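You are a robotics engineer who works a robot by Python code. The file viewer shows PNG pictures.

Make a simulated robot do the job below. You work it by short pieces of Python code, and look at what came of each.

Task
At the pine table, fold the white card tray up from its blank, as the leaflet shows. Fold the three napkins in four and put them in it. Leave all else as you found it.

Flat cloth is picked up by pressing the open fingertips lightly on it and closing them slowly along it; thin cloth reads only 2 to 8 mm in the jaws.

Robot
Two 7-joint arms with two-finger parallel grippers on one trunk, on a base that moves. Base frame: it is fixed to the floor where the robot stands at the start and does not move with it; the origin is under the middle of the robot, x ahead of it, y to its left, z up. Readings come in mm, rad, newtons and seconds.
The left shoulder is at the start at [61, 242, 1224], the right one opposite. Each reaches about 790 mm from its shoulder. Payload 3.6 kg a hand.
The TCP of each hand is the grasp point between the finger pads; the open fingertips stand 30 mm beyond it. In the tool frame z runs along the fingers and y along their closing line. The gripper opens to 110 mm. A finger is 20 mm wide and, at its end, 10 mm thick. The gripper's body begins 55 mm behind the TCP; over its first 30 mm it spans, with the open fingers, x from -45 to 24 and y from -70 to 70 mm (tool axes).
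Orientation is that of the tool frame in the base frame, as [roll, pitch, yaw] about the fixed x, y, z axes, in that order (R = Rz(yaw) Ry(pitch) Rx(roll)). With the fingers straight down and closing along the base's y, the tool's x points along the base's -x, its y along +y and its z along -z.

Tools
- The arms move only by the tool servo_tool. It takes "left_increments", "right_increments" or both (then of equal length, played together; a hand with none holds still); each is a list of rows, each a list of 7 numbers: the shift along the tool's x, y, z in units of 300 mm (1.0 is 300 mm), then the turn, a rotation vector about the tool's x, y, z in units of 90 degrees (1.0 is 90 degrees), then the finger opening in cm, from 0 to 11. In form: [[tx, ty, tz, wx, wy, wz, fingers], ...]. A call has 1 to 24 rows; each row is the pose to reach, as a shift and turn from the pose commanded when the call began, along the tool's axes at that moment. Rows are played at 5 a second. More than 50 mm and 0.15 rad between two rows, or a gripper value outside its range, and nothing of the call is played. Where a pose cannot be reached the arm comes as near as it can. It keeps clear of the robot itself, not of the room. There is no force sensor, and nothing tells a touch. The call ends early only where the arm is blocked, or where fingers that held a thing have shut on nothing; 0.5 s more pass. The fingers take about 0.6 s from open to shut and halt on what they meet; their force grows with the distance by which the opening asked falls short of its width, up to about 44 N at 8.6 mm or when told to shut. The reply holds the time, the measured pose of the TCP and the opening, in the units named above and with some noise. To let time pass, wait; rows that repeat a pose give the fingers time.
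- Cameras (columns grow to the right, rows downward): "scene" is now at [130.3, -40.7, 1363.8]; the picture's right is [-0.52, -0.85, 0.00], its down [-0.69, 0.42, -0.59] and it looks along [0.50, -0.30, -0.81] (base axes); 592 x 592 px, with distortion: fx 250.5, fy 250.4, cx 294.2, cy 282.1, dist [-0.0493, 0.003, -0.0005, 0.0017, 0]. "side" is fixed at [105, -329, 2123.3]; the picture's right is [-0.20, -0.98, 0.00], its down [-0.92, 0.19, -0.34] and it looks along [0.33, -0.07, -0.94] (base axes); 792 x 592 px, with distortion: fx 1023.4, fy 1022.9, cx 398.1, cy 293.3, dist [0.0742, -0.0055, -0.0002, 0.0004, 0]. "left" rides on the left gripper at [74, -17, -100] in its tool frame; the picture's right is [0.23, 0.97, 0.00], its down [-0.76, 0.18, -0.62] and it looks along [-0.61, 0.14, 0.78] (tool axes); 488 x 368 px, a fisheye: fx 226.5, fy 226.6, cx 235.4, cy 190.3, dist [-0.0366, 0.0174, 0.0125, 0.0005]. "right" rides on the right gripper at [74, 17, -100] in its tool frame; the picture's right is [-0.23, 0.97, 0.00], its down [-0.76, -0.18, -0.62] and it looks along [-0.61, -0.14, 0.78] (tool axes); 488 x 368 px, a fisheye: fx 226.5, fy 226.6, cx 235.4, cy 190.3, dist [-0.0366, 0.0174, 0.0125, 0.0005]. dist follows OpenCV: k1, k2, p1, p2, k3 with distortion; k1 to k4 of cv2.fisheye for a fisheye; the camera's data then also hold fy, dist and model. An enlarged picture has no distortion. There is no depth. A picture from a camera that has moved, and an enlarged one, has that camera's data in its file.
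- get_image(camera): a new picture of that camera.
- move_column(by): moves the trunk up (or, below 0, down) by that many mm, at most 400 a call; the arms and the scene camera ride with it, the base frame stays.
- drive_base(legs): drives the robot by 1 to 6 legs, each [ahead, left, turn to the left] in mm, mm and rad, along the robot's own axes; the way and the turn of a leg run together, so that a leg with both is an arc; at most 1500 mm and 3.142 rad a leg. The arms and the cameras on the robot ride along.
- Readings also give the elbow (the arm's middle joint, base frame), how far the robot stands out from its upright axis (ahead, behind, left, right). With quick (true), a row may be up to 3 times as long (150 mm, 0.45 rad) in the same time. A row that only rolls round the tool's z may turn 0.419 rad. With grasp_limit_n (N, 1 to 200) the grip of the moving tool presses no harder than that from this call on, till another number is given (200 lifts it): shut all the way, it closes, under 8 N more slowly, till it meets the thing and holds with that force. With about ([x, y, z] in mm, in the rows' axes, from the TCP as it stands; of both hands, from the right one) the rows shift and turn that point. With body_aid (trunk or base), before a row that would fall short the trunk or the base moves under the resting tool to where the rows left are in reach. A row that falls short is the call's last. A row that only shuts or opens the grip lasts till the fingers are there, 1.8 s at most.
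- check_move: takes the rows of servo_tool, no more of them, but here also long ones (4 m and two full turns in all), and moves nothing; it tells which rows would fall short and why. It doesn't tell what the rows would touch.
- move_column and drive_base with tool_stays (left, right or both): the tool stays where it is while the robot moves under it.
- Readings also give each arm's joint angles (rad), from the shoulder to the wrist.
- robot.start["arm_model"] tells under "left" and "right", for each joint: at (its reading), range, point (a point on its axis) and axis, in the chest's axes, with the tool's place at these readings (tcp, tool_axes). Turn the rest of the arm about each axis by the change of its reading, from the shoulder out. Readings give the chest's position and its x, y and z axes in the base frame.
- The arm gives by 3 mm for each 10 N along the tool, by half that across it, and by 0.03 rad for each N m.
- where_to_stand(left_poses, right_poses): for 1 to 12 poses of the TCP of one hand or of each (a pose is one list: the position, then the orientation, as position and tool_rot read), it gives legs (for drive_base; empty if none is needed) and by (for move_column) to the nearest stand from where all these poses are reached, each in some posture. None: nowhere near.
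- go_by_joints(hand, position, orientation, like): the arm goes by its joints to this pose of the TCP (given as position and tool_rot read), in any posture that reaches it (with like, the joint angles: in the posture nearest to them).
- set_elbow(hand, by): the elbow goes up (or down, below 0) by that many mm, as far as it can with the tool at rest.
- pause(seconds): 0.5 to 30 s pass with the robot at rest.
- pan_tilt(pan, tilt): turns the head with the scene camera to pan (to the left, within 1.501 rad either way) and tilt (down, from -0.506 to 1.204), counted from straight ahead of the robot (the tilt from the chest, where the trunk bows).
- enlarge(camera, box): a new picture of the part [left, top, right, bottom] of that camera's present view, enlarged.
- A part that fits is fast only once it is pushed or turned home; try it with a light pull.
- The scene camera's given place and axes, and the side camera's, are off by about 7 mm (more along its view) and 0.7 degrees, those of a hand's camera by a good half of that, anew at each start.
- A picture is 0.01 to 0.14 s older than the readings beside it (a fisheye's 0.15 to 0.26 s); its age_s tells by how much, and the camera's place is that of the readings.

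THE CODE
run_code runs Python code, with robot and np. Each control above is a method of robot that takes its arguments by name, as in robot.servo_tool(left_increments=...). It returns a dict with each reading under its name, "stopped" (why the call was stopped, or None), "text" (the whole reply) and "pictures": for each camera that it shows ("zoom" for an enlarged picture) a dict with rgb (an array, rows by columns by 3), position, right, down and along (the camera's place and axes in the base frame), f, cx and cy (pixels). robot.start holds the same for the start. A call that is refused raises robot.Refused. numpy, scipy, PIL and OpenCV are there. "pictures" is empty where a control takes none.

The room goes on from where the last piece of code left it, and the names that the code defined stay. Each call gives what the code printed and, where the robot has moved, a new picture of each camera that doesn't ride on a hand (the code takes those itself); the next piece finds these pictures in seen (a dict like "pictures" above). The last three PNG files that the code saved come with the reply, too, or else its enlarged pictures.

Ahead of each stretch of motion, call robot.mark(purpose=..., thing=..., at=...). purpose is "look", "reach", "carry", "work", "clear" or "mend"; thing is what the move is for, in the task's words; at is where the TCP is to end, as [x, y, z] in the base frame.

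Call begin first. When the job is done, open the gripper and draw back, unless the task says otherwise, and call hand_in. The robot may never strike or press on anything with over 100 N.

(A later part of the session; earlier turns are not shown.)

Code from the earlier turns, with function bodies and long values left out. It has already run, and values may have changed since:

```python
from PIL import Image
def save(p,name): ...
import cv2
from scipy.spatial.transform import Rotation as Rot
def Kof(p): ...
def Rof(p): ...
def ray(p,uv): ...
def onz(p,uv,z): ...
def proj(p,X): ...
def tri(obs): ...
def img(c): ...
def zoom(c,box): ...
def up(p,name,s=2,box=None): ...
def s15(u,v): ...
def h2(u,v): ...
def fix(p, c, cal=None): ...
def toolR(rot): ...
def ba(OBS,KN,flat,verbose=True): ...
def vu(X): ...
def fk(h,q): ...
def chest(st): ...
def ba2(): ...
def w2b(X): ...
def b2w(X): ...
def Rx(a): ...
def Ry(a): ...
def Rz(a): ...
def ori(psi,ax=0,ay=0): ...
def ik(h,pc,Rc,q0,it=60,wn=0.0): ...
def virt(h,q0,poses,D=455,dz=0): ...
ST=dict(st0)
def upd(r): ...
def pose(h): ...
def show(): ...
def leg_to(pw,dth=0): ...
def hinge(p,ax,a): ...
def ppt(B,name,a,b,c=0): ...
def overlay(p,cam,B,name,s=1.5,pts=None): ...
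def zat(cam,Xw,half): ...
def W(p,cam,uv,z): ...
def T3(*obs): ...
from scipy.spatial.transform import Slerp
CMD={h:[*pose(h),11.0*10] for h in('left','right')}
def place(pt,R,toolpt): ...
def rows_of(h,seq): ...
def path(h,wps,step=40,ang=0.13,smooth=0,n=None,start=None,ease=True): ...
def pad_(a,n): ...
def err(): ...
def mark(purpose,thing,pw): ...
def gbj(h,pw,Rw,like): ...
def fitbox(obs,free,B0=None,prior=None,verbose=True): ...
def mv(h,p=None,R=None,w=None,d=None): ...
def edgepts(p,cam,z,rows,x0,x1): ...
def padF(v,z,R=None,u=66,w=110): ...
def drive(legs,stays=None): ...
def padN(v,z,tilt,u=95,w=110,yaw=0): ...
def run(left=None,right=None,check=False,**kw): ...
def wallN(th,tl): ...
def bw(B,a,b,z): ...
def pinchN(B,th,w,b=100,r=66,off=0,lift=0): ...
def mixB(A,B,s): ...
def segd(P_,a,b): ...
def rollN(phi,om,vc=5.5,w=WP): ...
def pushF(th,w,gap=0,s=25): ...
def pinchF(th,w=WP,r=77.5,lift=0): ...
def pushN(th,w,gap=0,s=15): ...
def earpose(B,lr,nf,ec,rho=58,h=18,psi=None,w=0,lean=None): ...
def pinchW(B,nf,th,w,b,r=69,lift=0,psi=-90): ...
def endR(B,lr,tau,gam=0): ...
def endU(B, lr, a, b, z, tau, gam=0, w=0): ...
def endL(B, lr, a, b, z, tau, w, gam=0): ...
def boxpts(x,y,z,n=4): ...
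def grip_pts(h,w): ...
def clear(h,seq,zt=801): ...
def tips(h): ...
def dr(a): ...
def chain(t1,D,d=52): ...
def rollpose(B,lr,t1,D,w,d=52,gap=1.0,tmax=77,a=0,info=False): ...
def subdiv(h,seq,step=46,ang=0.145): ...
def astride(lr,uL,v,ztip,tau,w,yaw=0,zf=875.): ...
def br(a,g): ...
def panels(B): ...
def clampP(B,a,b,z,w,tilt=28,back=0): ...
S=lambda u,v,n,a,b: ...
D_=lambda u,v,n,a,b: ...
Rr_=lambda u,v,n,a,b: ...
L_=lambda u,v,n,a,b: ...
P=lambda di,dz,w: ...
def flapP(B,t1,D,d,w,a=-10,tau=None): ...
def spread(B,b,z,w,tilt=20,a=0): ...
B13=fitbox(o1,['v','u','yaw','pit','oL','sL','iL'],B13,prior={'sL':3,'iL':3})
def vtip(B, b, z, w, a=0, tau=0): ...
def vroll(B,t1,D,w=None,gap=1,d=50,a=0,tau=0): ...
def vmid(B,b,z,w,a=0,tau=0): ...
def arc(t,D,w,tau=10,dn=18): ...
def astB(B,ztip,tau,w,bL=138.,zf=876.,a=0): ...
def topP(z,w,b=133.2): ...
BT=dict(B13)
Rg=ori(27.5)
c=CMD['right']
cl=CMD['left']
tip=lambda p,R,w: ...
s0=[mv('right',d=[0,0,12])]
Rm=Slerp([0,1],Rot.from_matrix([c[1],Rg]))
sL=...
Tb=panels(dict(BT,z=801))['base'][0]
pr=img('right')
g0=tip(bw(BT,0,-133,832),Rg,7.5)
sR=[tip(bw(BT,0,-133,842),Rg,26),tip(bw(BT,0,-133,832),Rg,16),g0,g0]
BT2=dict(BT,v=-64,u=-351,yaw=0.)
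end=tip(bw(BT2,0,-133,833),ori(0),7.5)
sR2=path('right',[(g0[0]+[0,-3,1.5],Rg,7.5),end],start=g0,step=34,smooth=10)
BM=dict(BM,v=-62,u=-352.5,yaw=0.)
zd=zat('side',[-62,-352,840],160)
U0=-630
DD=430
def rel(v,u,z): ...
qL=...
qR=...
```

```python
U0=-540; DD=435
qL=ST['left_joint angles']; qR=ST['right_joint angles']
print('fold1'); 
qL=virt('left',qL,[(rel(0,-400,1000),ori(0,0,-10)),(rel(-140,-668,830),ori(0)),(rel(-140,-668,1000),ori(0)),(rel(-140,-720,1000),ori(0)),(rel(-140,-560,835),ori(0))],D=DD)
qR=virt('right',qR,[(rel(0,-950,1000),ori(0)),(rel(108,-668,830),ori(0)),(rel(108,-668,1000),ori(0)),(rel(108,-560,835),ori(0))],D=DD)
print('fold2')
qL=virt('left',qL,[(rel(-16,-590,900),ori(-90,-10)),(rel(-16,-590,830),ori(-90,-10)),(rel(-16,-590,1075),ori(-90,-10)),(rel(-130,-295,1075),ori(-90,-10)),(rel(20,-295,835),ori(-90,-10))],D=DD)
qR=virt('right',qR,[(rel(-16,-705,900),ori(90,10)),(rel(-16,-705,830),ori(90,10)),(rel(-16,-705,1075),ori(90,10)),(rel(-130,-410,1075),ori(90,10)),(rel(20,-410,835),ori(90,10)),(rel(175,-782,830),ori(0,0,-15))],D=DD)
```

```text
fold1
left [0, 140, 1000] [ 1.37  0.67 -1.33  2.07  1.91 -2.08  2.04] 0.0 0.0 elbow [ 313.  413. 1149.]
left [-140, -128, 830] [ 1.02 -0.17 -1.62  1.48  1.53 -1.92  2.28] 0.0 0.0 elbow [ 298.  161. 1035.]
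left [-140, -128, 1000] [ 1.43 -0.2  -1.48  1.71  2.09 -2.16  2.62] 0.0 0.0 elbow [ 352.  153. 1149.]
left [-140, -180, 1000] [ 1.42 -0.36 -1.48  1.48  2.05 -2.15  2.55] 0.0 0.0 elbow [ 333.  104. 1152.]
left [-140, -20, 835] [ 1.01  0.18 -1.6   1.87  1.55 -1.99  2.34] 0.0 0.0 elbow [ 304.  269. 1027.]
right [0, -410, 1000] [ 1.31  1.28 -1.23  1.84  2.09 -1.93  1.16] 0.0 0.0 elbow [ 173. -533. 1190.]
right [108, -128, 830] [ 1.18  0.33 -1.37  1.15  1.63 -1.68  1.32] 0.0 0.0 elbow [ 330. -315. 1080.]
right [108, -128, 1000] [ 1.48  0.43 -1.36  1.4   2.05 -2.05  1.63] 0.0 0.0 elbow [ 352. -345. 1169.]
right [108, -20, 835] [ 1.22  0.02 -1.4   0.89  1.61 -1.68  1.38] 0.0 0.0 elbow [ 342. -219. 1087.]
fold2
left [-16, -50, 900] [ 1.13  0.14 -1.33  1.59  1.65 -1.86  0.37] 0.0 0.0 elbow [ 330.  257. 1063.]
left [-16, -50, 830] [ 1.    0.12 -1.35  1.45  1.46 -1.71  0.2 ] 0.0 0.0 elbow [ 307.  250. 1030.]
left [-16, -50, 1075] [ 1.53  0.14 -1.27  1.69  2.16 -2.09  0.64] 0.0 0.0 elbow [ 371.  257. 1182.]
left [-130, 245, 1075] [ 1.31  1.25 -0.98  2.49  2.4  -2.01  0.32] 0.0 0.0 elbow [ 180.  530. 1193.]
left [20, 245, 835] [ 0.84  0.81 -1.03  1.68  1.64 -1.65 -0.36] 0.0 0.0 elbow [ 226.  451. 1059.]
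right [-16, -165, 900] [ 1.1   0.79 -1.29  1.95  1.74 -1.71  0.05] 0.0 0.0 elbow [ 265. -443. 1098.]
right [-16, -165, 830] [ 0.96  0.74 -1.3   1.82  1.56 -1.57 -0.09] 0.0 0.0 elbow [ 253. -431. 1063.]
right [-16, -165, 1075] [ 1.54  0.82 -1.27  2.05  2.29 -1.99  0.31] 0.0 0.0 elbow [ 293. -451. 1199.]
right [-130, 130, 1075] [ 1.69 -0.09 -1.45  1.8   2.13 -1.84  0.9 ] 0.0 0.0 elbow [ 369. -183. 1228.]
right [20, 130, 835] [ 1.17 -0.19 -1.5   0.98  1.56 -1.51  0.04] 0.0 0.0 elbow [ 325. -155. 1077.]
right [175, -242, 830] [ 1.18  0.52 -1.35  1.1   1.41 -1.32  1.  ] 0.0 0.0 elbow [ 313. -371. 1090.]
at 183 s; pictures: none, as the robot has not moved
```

```python
c=CMD['right']; s0=[mv('right',w=24),mv('right',d=[0,0,28],w=26)]
sR=s0+path('right',[(c[0]+[0,4,75],c[1],34),(np.array([-60,-330,1000.]),ori(0),50)],start=s0[-1],smooth=25)
sL=path('left',[(np.array([-190,130,1000.]),ori(0),50)],n=len(sR))
mark('clear','the tray',sR[-1][0]); run(left=sL,right=sR,quiet=True)
mark('reach','red napkin',[46,-870,1000])
lg=leg_to([-435,-540]); print(lg); r=drive([lg]); print(r['text'][-400:])
```

```text
[103.56451969693192, -539.6130201532561, -0.007415121787413992]
robot [-438.2 -545.4    0. ] -0.005 chest z 1225.5
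left [ -85.6 -417.7 1000.3] err [0.5 1.1 0.3] [ 0.2  -0.23  0.22] w 50.2 q [ 1.43  0.67 -1.42  2.25  2.12 -2.09  2.25]
right [  41.8 -878.4  999.8] err [ 3.5  1.9 -0.2] [-0.03  0.    0.45] w 50.2 q [ 1.39  1.03 -1.28  1.75  2.09 -2.    1.36]
ght_joint angles: [1.388, 1.03, -1.279, 1.752, 2.086, -1.998, 1.36]
right_elbow: [-27.1, -1117.0, 1177.0]
trunk travel left (down, up): [-339.0, 424.0]
robot x, y, heading: [-43.1, -568.2, -0.426]
stands out: [530.0, 310.0, 480.0, 570.0]
chest position: [-4.6, -585.1, 1225.5]
chest axes: [[0.9059, -0.4076, -0.1153], [0.4104, 0.9119, 0.0005], [0.105, -0.0477, 0.9933]]
head pan, tilt: [0.002, 0.948]
at 189 s; pictures: scene, side
```

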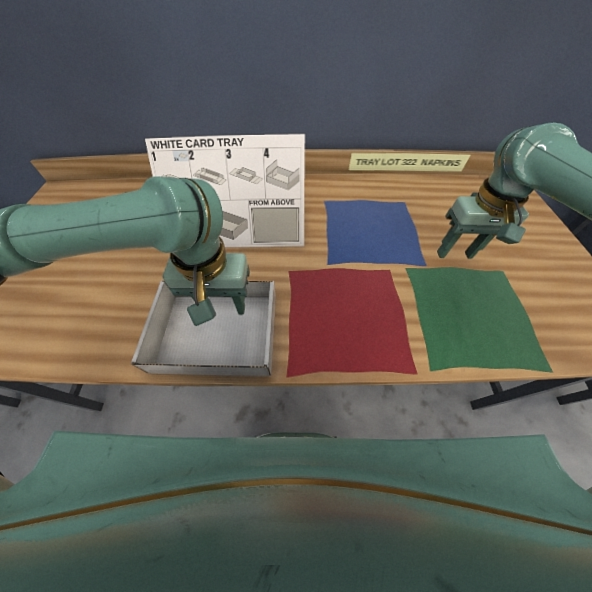

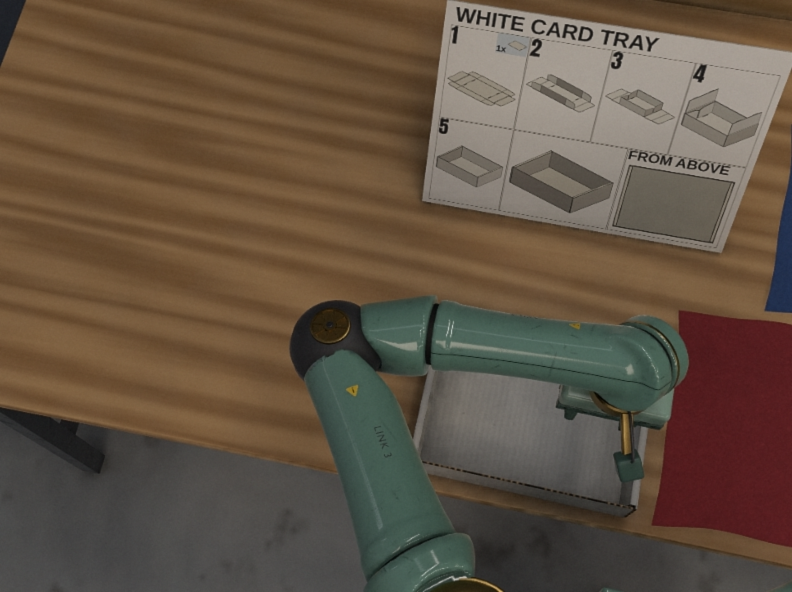

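```python
for h in('left','right'): CMD[h][:2]=pose(h)
def topview(p,cam,v0,v1,u0,u1,z=800.5,res=1.0):
    """rows: v from v1 down to v0; columns: u from u1 (left) to u0"""
    vv,uu=np.meshgrid(np.arange(v1,v0,-res),np.arange(u1,u0,-res),indexing='ij')
    uv=proj(fix(p,cam),w2b(np.c_[vv.ravel(),uu.ravel(),np.full(vv.size,z)])).astype(np.float32)
    a=cv2.remap(p['rgb'],uv[:,0].reshape(vv.shape),uv[:,1].reshape(vv.shape),cv2.INTER_CUBIC)
    return a,(lambda x,y:np.array([v1-np.asarray(y)*res,u1-np.asarray(x)*res]).T),(lambda v,u:(int(round((u1-u)/res)),int(round((v1-v)/res))))
def cmask(a,col):
    hsv=cv2.cvtColor(cv2.GaussianBlur(a,(3,3),0),cv2.COLOR_RGB2HSV).astype(int); H,S_,V=hsv[...,0]*2,hsv[...,1],hsv[...,2]
    m={'red':((H>325)|(H<8))&(S_>80),'green':(H>105)&(H<157)&(S_>95),'blue':(H>205)&(H<245)&(S_>95)}[col]
    m=cv2.morphologyEx(m.astype(np.uint8),cv2.MORPH_OPEN,np.ones((3,3),np.uint8))
    n,l,st,_=cv2.connectedComponentsWithStats(m); return (l==1+np.argmax(st[1:,4])).astype(np.uint8)
def grid(a,topx,v0,v1,u0,u1,step=50,gain=1.4):
    b=np.clip(a.astype(float)*gain,0,255).astype(np.uint8).copy()
    for v in range(int(np.ceil(v0/step))*step,int(v1),step):
        y=topx(v,u0)[1]; b[max(y,0):y+1,::6]=255; cv2.putText(b,str(v),(2,y-2),0,0.4,(255,255,0),1)
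    for u in range(int(np.ceil(u0/step))*step,int(u1),step):
        x=topx(v0,u)[0]; b[::6,max(x,0):x+1]=255; cv2.putText(b,str(u),(x+2,12),0,0.4,(255,255,0),1)
    return b
def measure(col,cv,cu,half=190,name='a.png',z=800.5,zh=None,cam='scene',res=0.5):
    p=zat(cam,[cv,cu,z],zh or half*0.5); a,toW,topx=topview(p,cam,cv-half,cv+half,cu-half,cu+half,z,res)
    m=cmask(a,col); c=max(cv2.findContours(m,cv2.RETR_EXTERNAL,cv2.CHAIN_APPROX_NONE)[0],key=len)[:,0]; P=toW(c[:,0],c[:,1])
    cor={k:P[np.argmax(P@d)] for k,d in dict(NL=(-1,1),NR=(-1,-1),FL=(1,1),FR=(1,-1)).items()}
    ys,xs=np.nonzero(m); cen=toW(xs.mean(),ys.mean())
    print(col,'area',int(m.sum()*res*res),'centre',cen.round(1),{k:v.round(1).tolist() for k,v in cor.items()})
    Image.fromarray(grid(a,topx,cv-half,cv+half,cu-half,cu+half)).save(name); return dict(P=P,cor=cor,cen=cen,p=p)
def span(M,v=None,u=None):
    P=M['P']; i,x=(0,v) if v is not None else (1,u); q=P[np.abs(P[:,i]-x)<1.5][:,1-i]; return np.array([q.min(),q.max()])
MR=measure('red',-16,-668,name='a.png'); MG=measure('green',-16,-1005,name='b.png'); MB=measure('blue',295,-782,name='c.png',zh=70)
for v in(-140,-70,0,60,105): print(v,span(MR,v=v),span(MR,v=v).mean())
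for u in(-640,-668,-700): print(u,span(MR,u=u))
pdd=img('side'); print(W(pdd,'side',(679.5,310.5),800.5),W(pdd,'side',(653,524.5),800.5))
```

```text
red area 82546 centre [  -8.5 -672.5] {'NL': [-160.5, -524.5], 'NR': [-156.5, -813.0], 'FL': [130.5, -526.5], 'FR': [134.0, -814.0]}
green area 19687 centre [ -58.2 -911.3] {'NL': [-149.5, -846.0], 'NR': [-147.0, -1007.5], 'FL': [79.5, -867.5], 'FR': [30.5, -977.0]}
blue area 81902 centre [ 301.1 -790.3] {'NL': [155.0, -637.0], 'NR': [149.0, -925.5], 'FL': [444.5, -649.0], 'FR': [437.5, -936.0]}
-140 [-812.5 -526. ] -669.25
-70 [-814. -529.] -671.5
0 [-820.5 -530. ] -675.25
60 [-816.5 -532.5] -674.5
105 [-814.  -528.5] -671.25
-640 [-150.  139.]
-668 [-151.   140.5]
-700 [-150.5  138. ]
[[ 129.065 -527.329  800.5  ]] [[-162.699 -527.077  800.5  ]]
at 189 s; pictures: a.png, b.png, c.png
```

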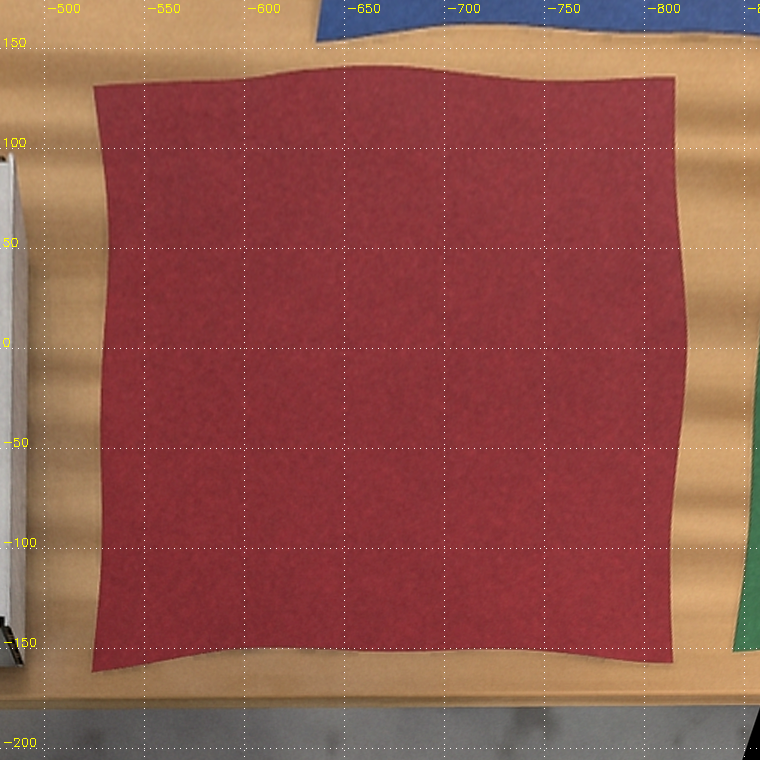

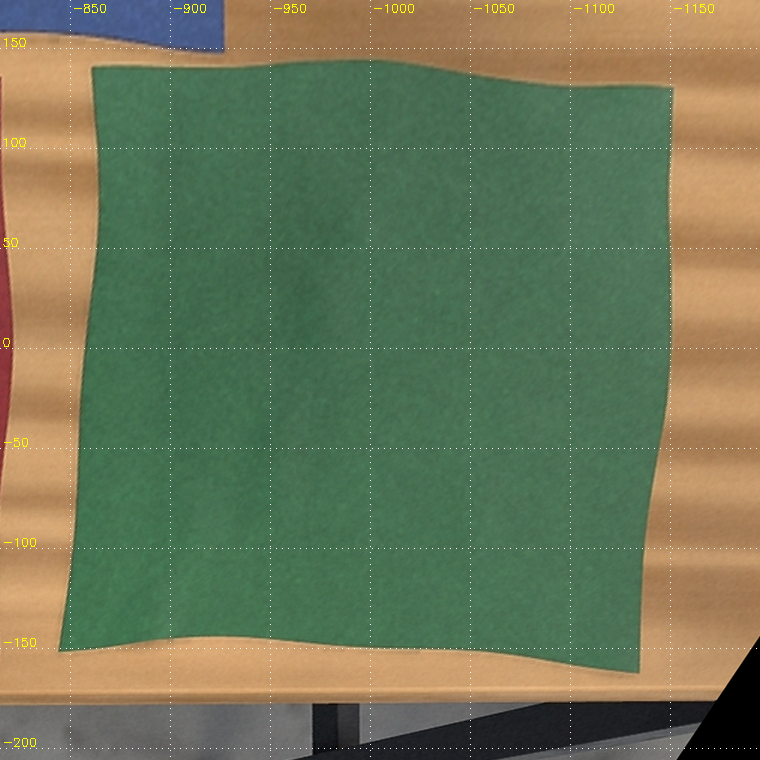

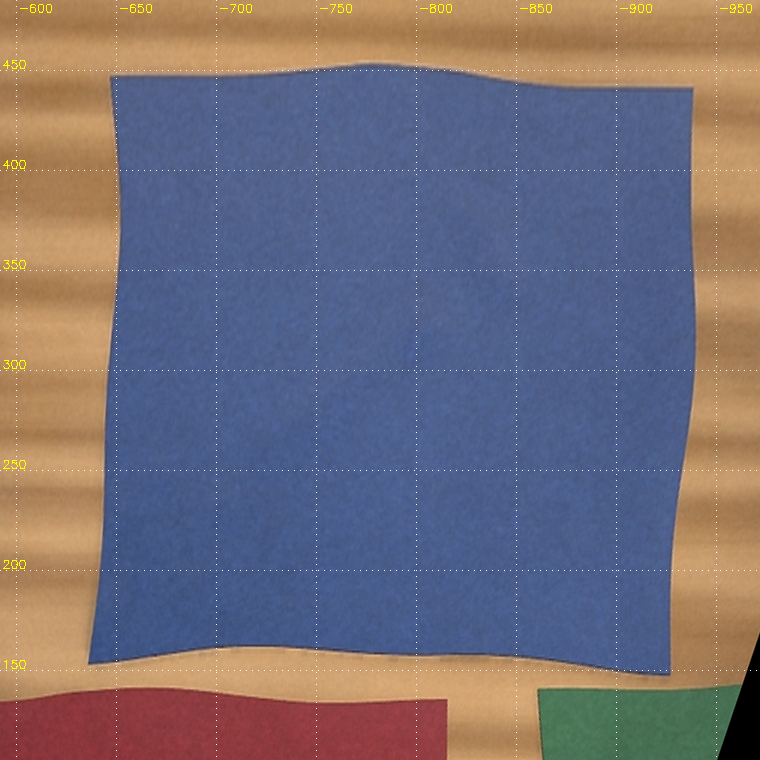

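```python
def arrive(h,pt,R,w,up_=45,n=None,via=()):
    e=tip(pt,R,w); wps=list(via)+[(e[0]+[0,0,up_],R,w),(e[0]+[0,0,5],R,w)]
    s=path(h,wps,smooth=25,n=None if n is None else n-1,ang=0.14); return s+[e]
def both(fl,fr):
    n=max(len(fl(None)),len(fr(None))); return fl(n),fr(n)
PL=np.array([-131,-669.5,804.0]); PR=np.array([118,-670.,799.5])
sL,sR=both(lambda n:arrive('left',PL,ori(0),56,n=n),lambda n:arrive('right',PR,ori(0),56,n=n))
print(len(sL)); mark('reach','red napkin',sR[-1][0])
run(left=sL,right=sR,quiet=True); err()
zs=zat('scene',[-10,-670,810],85); overlay(br(zs,1.3),'scene',None,'a.png',1.5,pts=np.vstack([tips('left'),tips('right')]))
pl=img('left'); overlay(br(pl,1.2),'left',None,'b.png',2); pr=img('right'); overlay(br(pr,1.2),'right',None,'c.png',2)
```

```text
11
left [-131.2 -669.5  834.5] err [-0.2 -0.   0.5] [-0.21 -0.11  0.05] w 55.4 q [ 1.07 -0.16 -1.64  1.48  1.56 -1.88  2.26]
right [ 118.1 -670.1  829.5] err [ 0.1 -0.1  0. ] [-0.02 -0.    0.05] w 56.1 q [ 1.19  0.28 -1.36  1.06  1.63 -1.67  1.27]
at 192 s; pictures: scene, side, a.png, b.png, c.png
```

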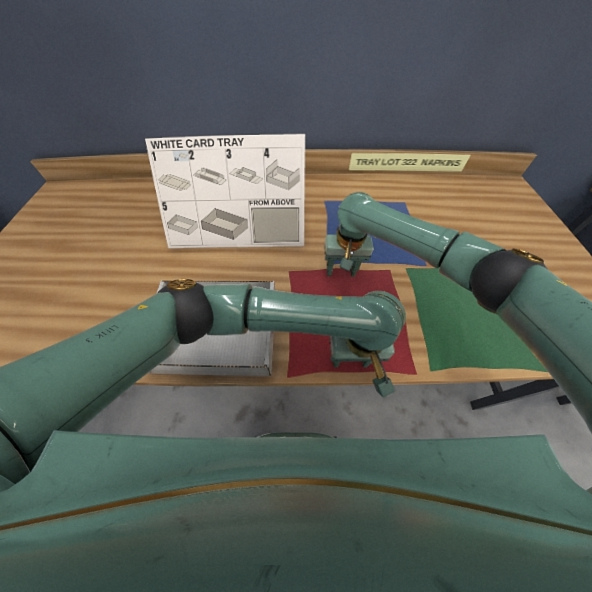

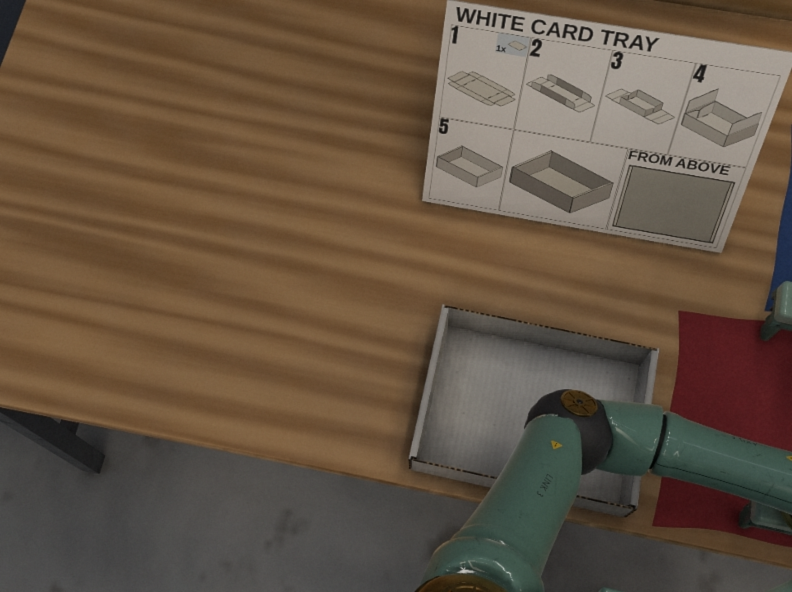

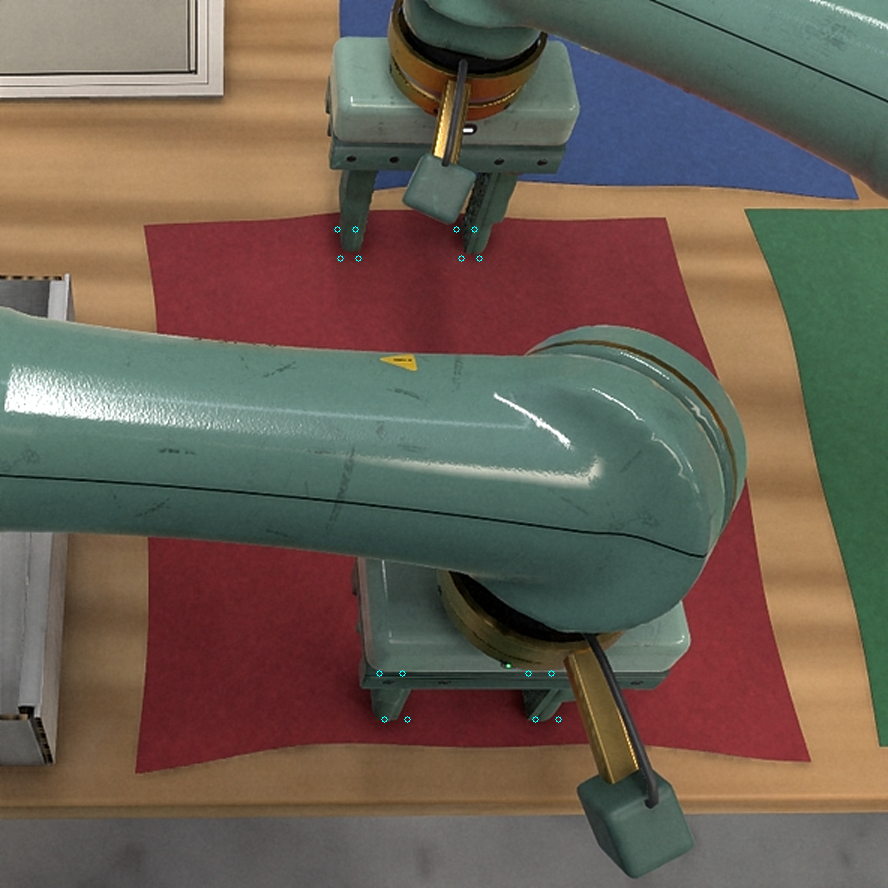

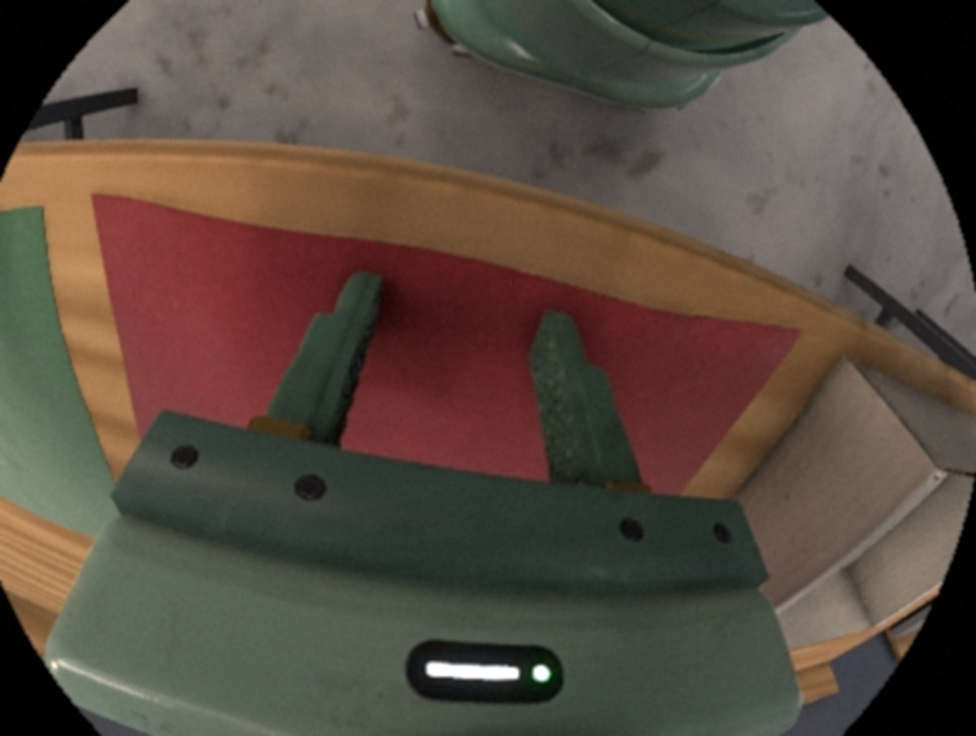

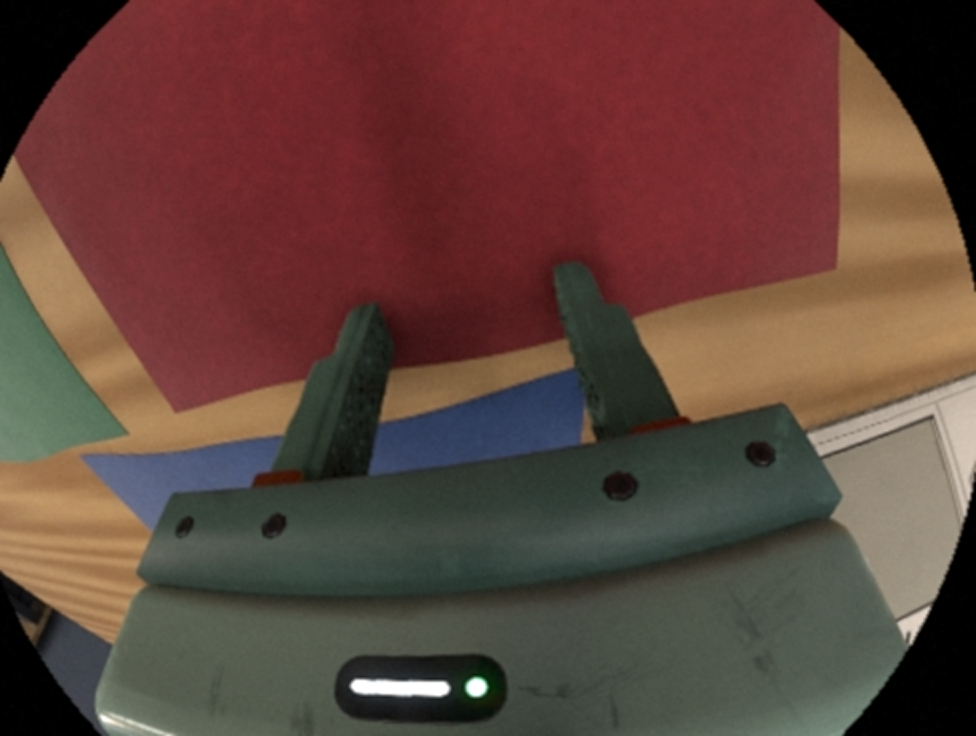

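```python
run(left=[mv('left',d=[0,-1,-2.5])],right=[mv('right',d=[0,1.2,-2.5])],quiet=True); err()
```

```text
left [-131.1 -669.6  834.4] err [-0.1  0.9  2.9] [-0.32 -0.11  0.05] w 55.4 q [ 1.07 -0.16 -1.64  1.48  1.56 -1.88  2.26]
right [ 118.4 -669.1  829.2] err [ 0.4 -0.3  2.2] [-0.09 -0.11 -0.07] w 56.1 q [ 1.19  0.28 -1.36  1.05  1.63 -1.67  1.27]
at 192 s; pictures: scene, side
```

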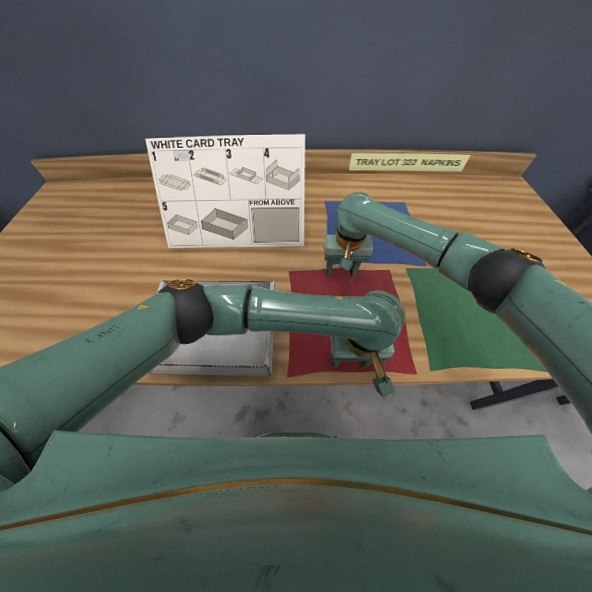

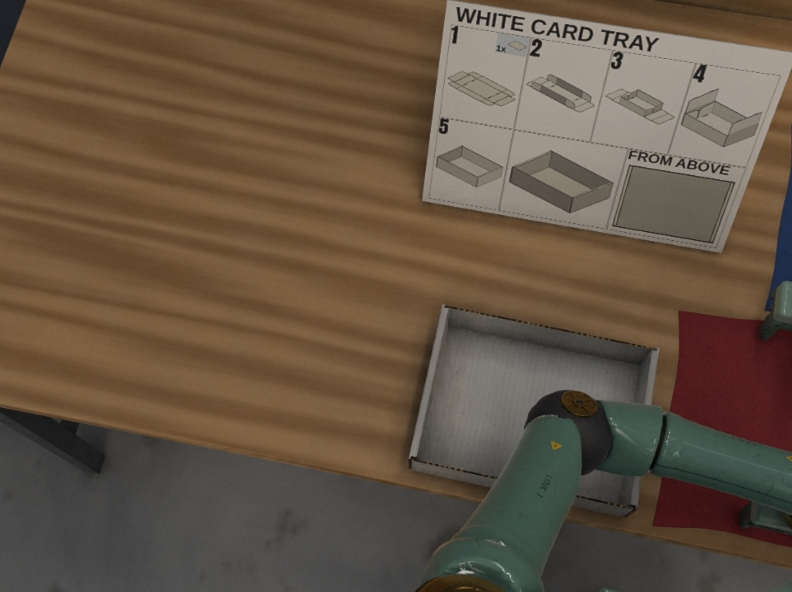

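```python
def closing(h,w0,n=8,dz=0):
    return [mv(h,d=[0,0,dz],w=w) for w in np.linspace(w0,0,n+1)[1:]]
mark('work','red napkin: pinch up its centre line',CMD['right'][0])
run(left=closing('left',56,dz=1.2),right=closing('right',56,dz=0.8),quiet=True); err()
zs=zat('scene',[-10,-670,810],85); up(br(zs,1.4),'a.png',1.5)
pl=img('left'); up(br(pl,1.4),'b.png',2); pr=img('right'); up(br(pr,1.4),'c.png',2)
```

```text
left [-131.  -670.3  834.4] err [0.  0.2 1.7] [-0.21 -0.11 -0.24] w 2.0 q [ 1.07 -0.16 -1.64  1.47  1.56 -1.88  2.26]
right [ 118.1 -668.5  829.2] err [0.1 0.3 1.4] [-0.09 -0.17 -0.07] w 2.0 q [ 1.19  0.28 -1.36  1.05  1.63 -1.67  1.27]
at 197 s; pictures: scene, side, a.png, b.png, c.png
```

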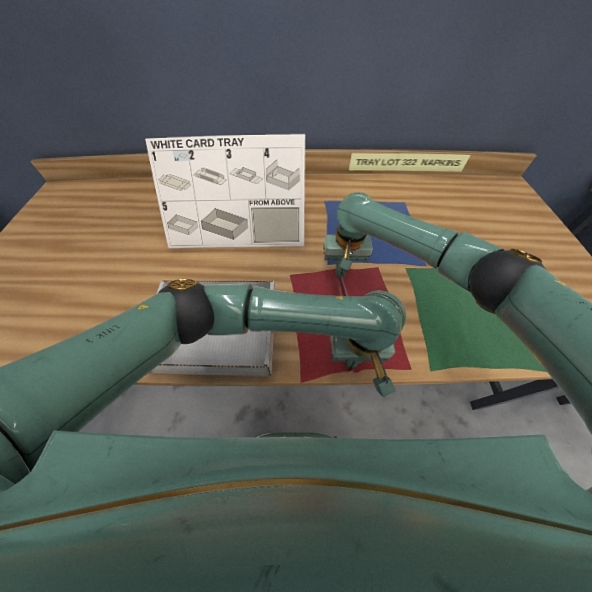

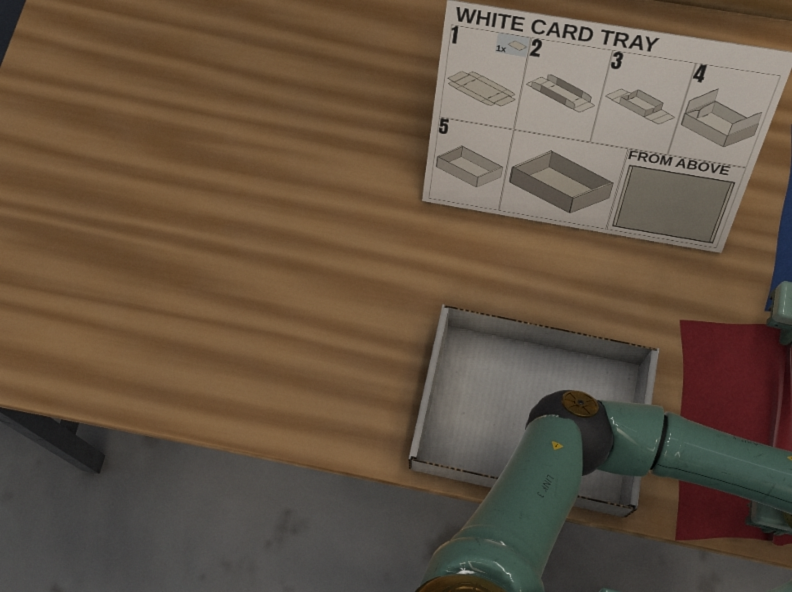

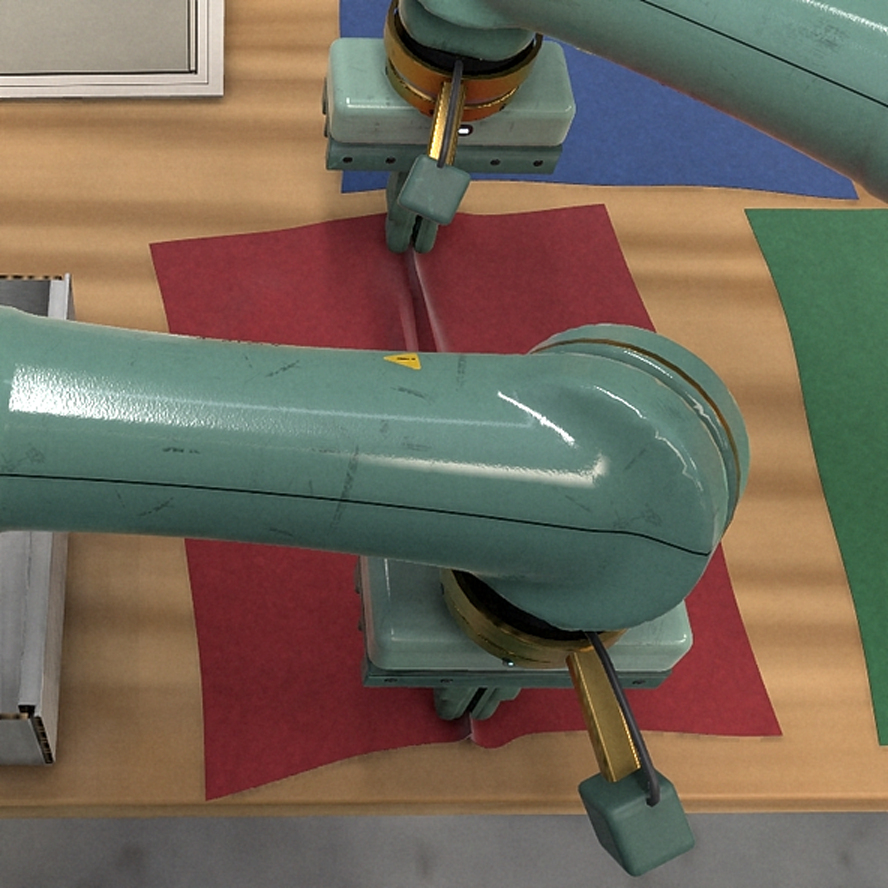

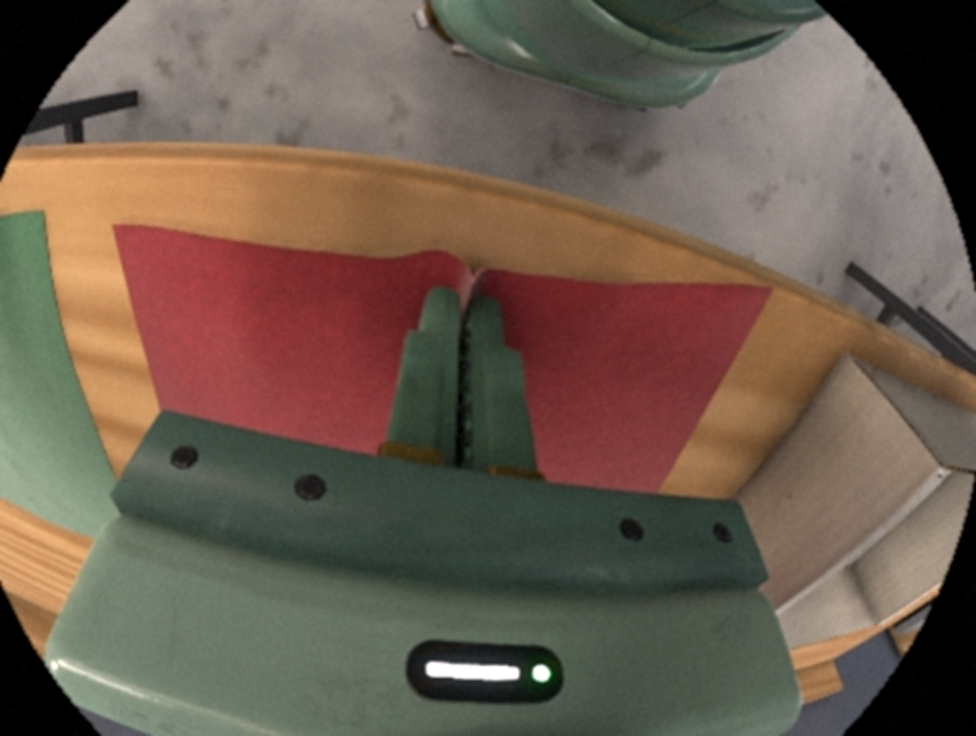

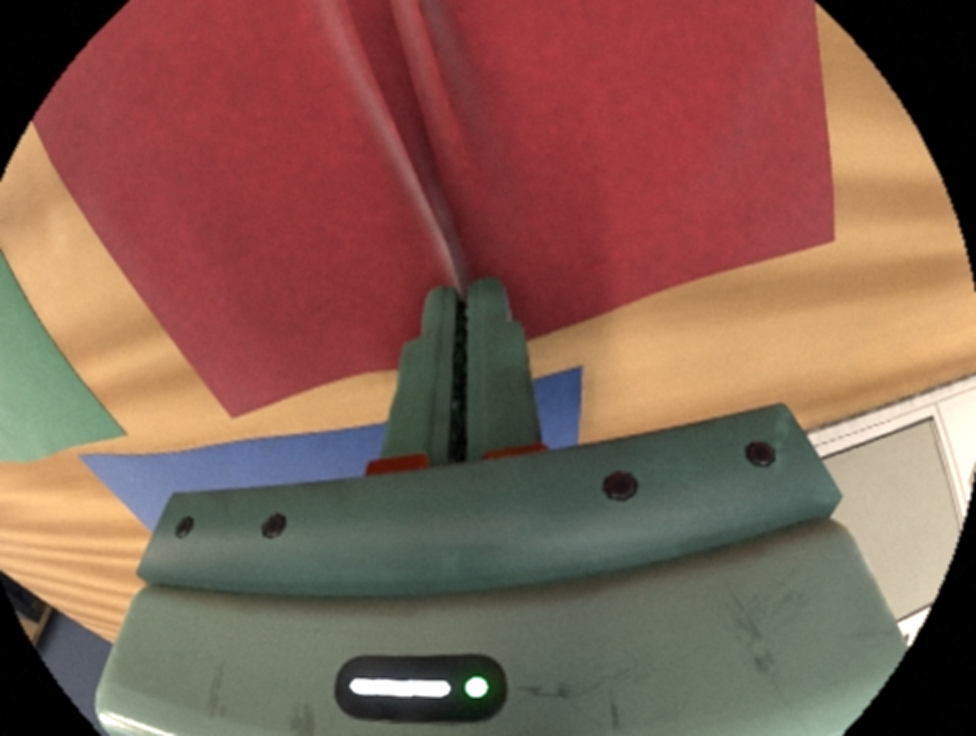

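```python
cs={k:W(zs,'scene',s15(*uv),800.5)[0,:2] for k,uv in dict(FL=(150,244),FR=(605,205),NL=(206,800),NR=(782,735)).items()}
print({k:(v.round(1),(v-MR['cor'][k]).round(1)) for k,v in cs.items()})
pF=np.array([120.5,-670.5]); pN=np.array([-131,-669.3])
for p,a,b,p0 in((pF,'FL','FR',np.array([120.5,-671.])),(pN,'NL','NR',np.array([-131,-669.]))):
    d=[np.linalg.norm(cs[k]-p) for k in(a,b)]; d0=[np.linalg.norm(MR['cor'][k]-p0) for k in(a,b)]; print(np.round(d,1),np.round(d0,1),'gathered L,R',np.round(np.array(d0)-d,1))
ze=zat('right',[100,-670,812],45); up(br(ze,1.6),'b.png',1.6)
ze=zat('left',[-140,-670,808],45); up(br(ze,1.6),'c.png',1.6)
ze=zoom('side',[712,300,792,420]); up(br(ze,2.2),'a.png',1.3)
```

```text
{'FL': (array([ 117.2, -528.3]), array([-13.3,  -1.8])), 'FR': (array([ 143.7, -783.7]), array([ 9.7, 30.3])), 'NL': (array([-173.7, -554.8]), array([-13.2, -30.3])), 'NR': (array([-147.3, -803.8]), array([9.2, 9.2]))}
[142.2 115.5] [144.8 143.6] gathered L,R [ 2.6 28.1]
[122.2 135.4] [147.5 146.2] gathered L,R [25.3 10.8]
at 197 s; pictures: b.png, c.png, a.png
```

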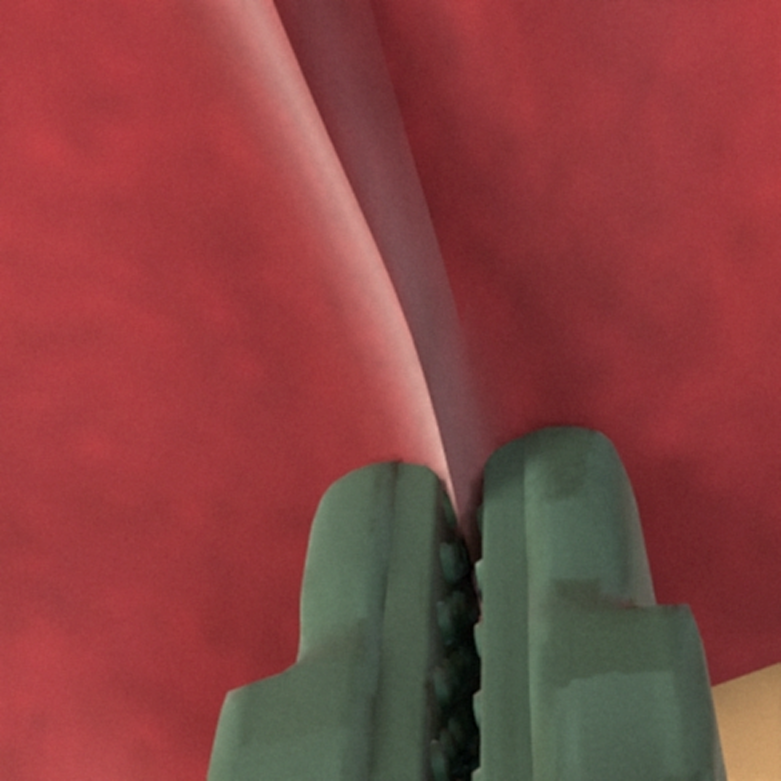

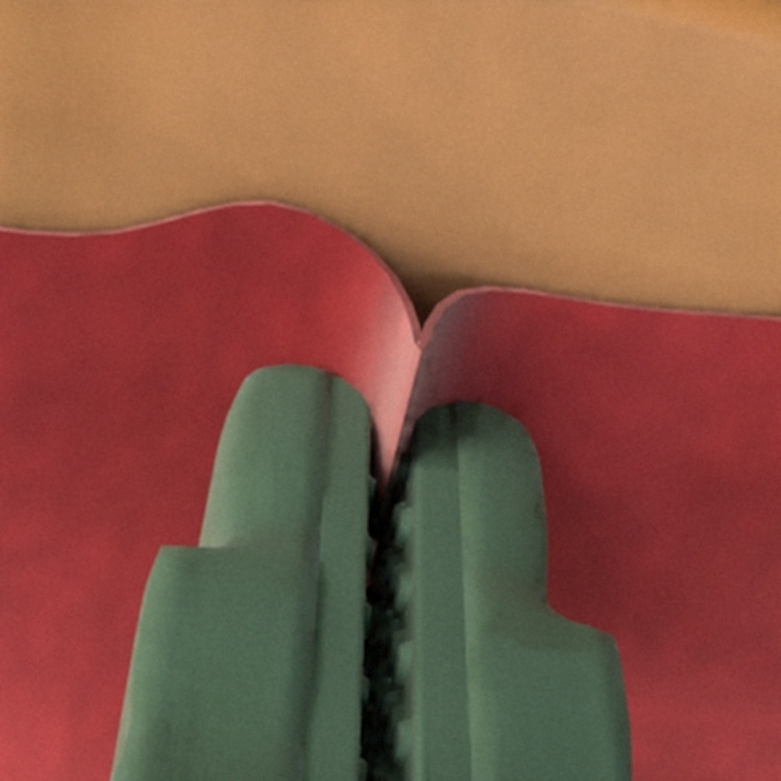

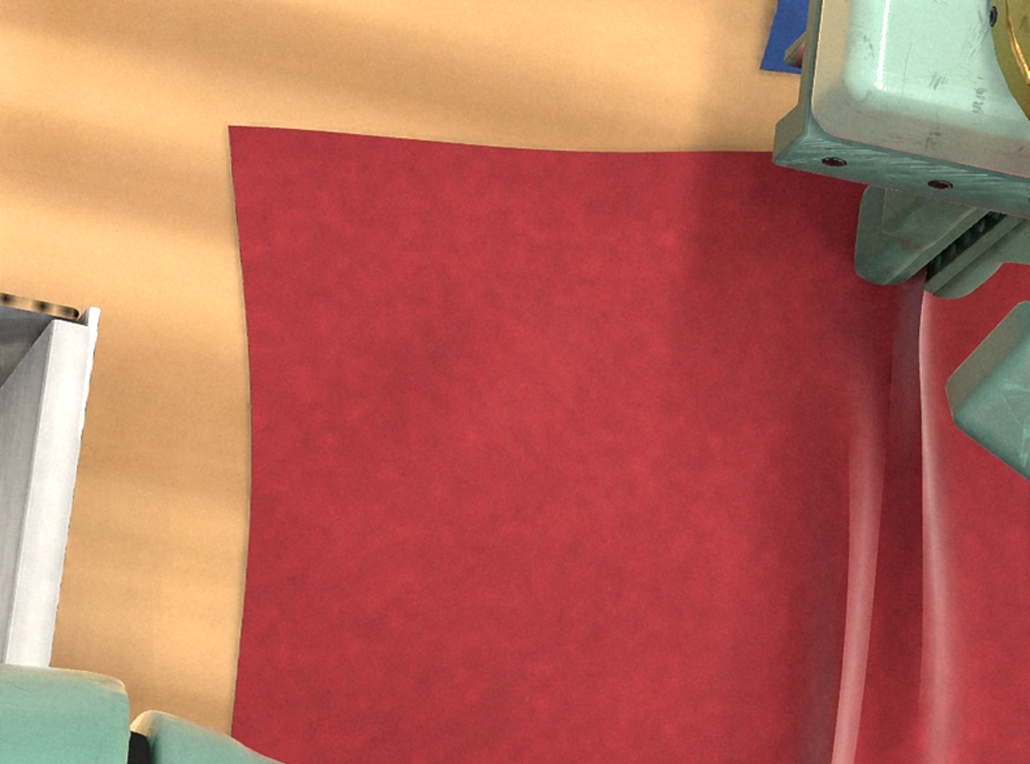

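```python
def pp(R0,pad,s,w,al,zlow):
    """R0: level tool; pad: (v,u) of the pad of the standing finger (side s of tool y); al>0 raises the +y finger; zlow: lowest fingertip"""
    yh=R0[:,1]; axis=np.cross(yh,[0,0,1.]); R=Rot.from_rotvec(axis/np.linalg.norm(axis)*np.radians(al)).as_matrix()@R0
    p=np.r_[pad[:2],0]-R@np.array([0,s*w/2,30.])
    z=min((p+R@np.array([x,k*(w/2+y),30.]))[2] for k in(-1,1) for y in(2,8) for x in(-8,8)); p[2]+=zlow-z
    return (p,R,w)
ZT={'left':804.4,'right':799.2}
def regather(h,s,g):
    R0=ori(0); p=CMD[h][0]; pad=(p+R0@[0,s*1.0,0])[:2]; z=ZT[h]; w=g+2
    seq=[pp(R0,pad,s,4,-s*4,z+0.3),pp(R0,pad,s,w*0.6,-s*4.5,z+0.3),pp(R0,pad,s,w,-s*4.5,z+0.3),pp(R0,pad,s,w,s*2.2,z-1.4)]
    ws=np.linspace(w,2,int(np.ceil(g/7))+1)[1:]
    seq+=[pp(R0,pad,s,x,s*2.2,z-1.4) for x in ws]; seq[-1]=(seq[-1][0],seq[-1][1],0)
    return seq
sR=regather('right',-1,26.5); print([(np.round(p,1).tolist(),round(w,1)) for p,R,w in sR])
mark('mend','red napkin: centre the pinch',sR[-1][0])
run(right=sR,quiet=True); err()
zs=zat('scene',[-10,-670,810],85); up(br(zs,1.4),'a.png',1.5); pr=img('right'); up(br(pr,1.4),'c.png',2)
```

```text
[([118.0, -669.9, 830.1], 4), ([118.0, -663.6, 830.7], 17.1), ([118.0, -657.9, 831.2], 28.5), ([118.0, -654.4, 828.6], 28.5), ([118.0, -657.7, 828.5], np.float64(21.9)), ([118.0, -661.0, 828.4], np.float64(15.2)), ([118.0, -664.3, 828.3], np.float64(8.6)), ([118.0, -667.6, 828.1], 0)]
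left [-130.9 -670.4  834.4] err [0.1 0.1 1.7] [-0.21 -0.11 -0.24] w 2.0 q [ 1.07 -0.16 -1.64  1.47  1.56 -1.88  2.26]
right [ 118.4 -667.5  829.6] err [0.4 0.2 1.5] [ 0.22 -0.17 -0.18] w 2.0 q [ 1.2   0.26 -1.38  1.04  1.62 -1.69  1.3 ]
at 199 s; pictures: scene, side, a.png, c.png
```

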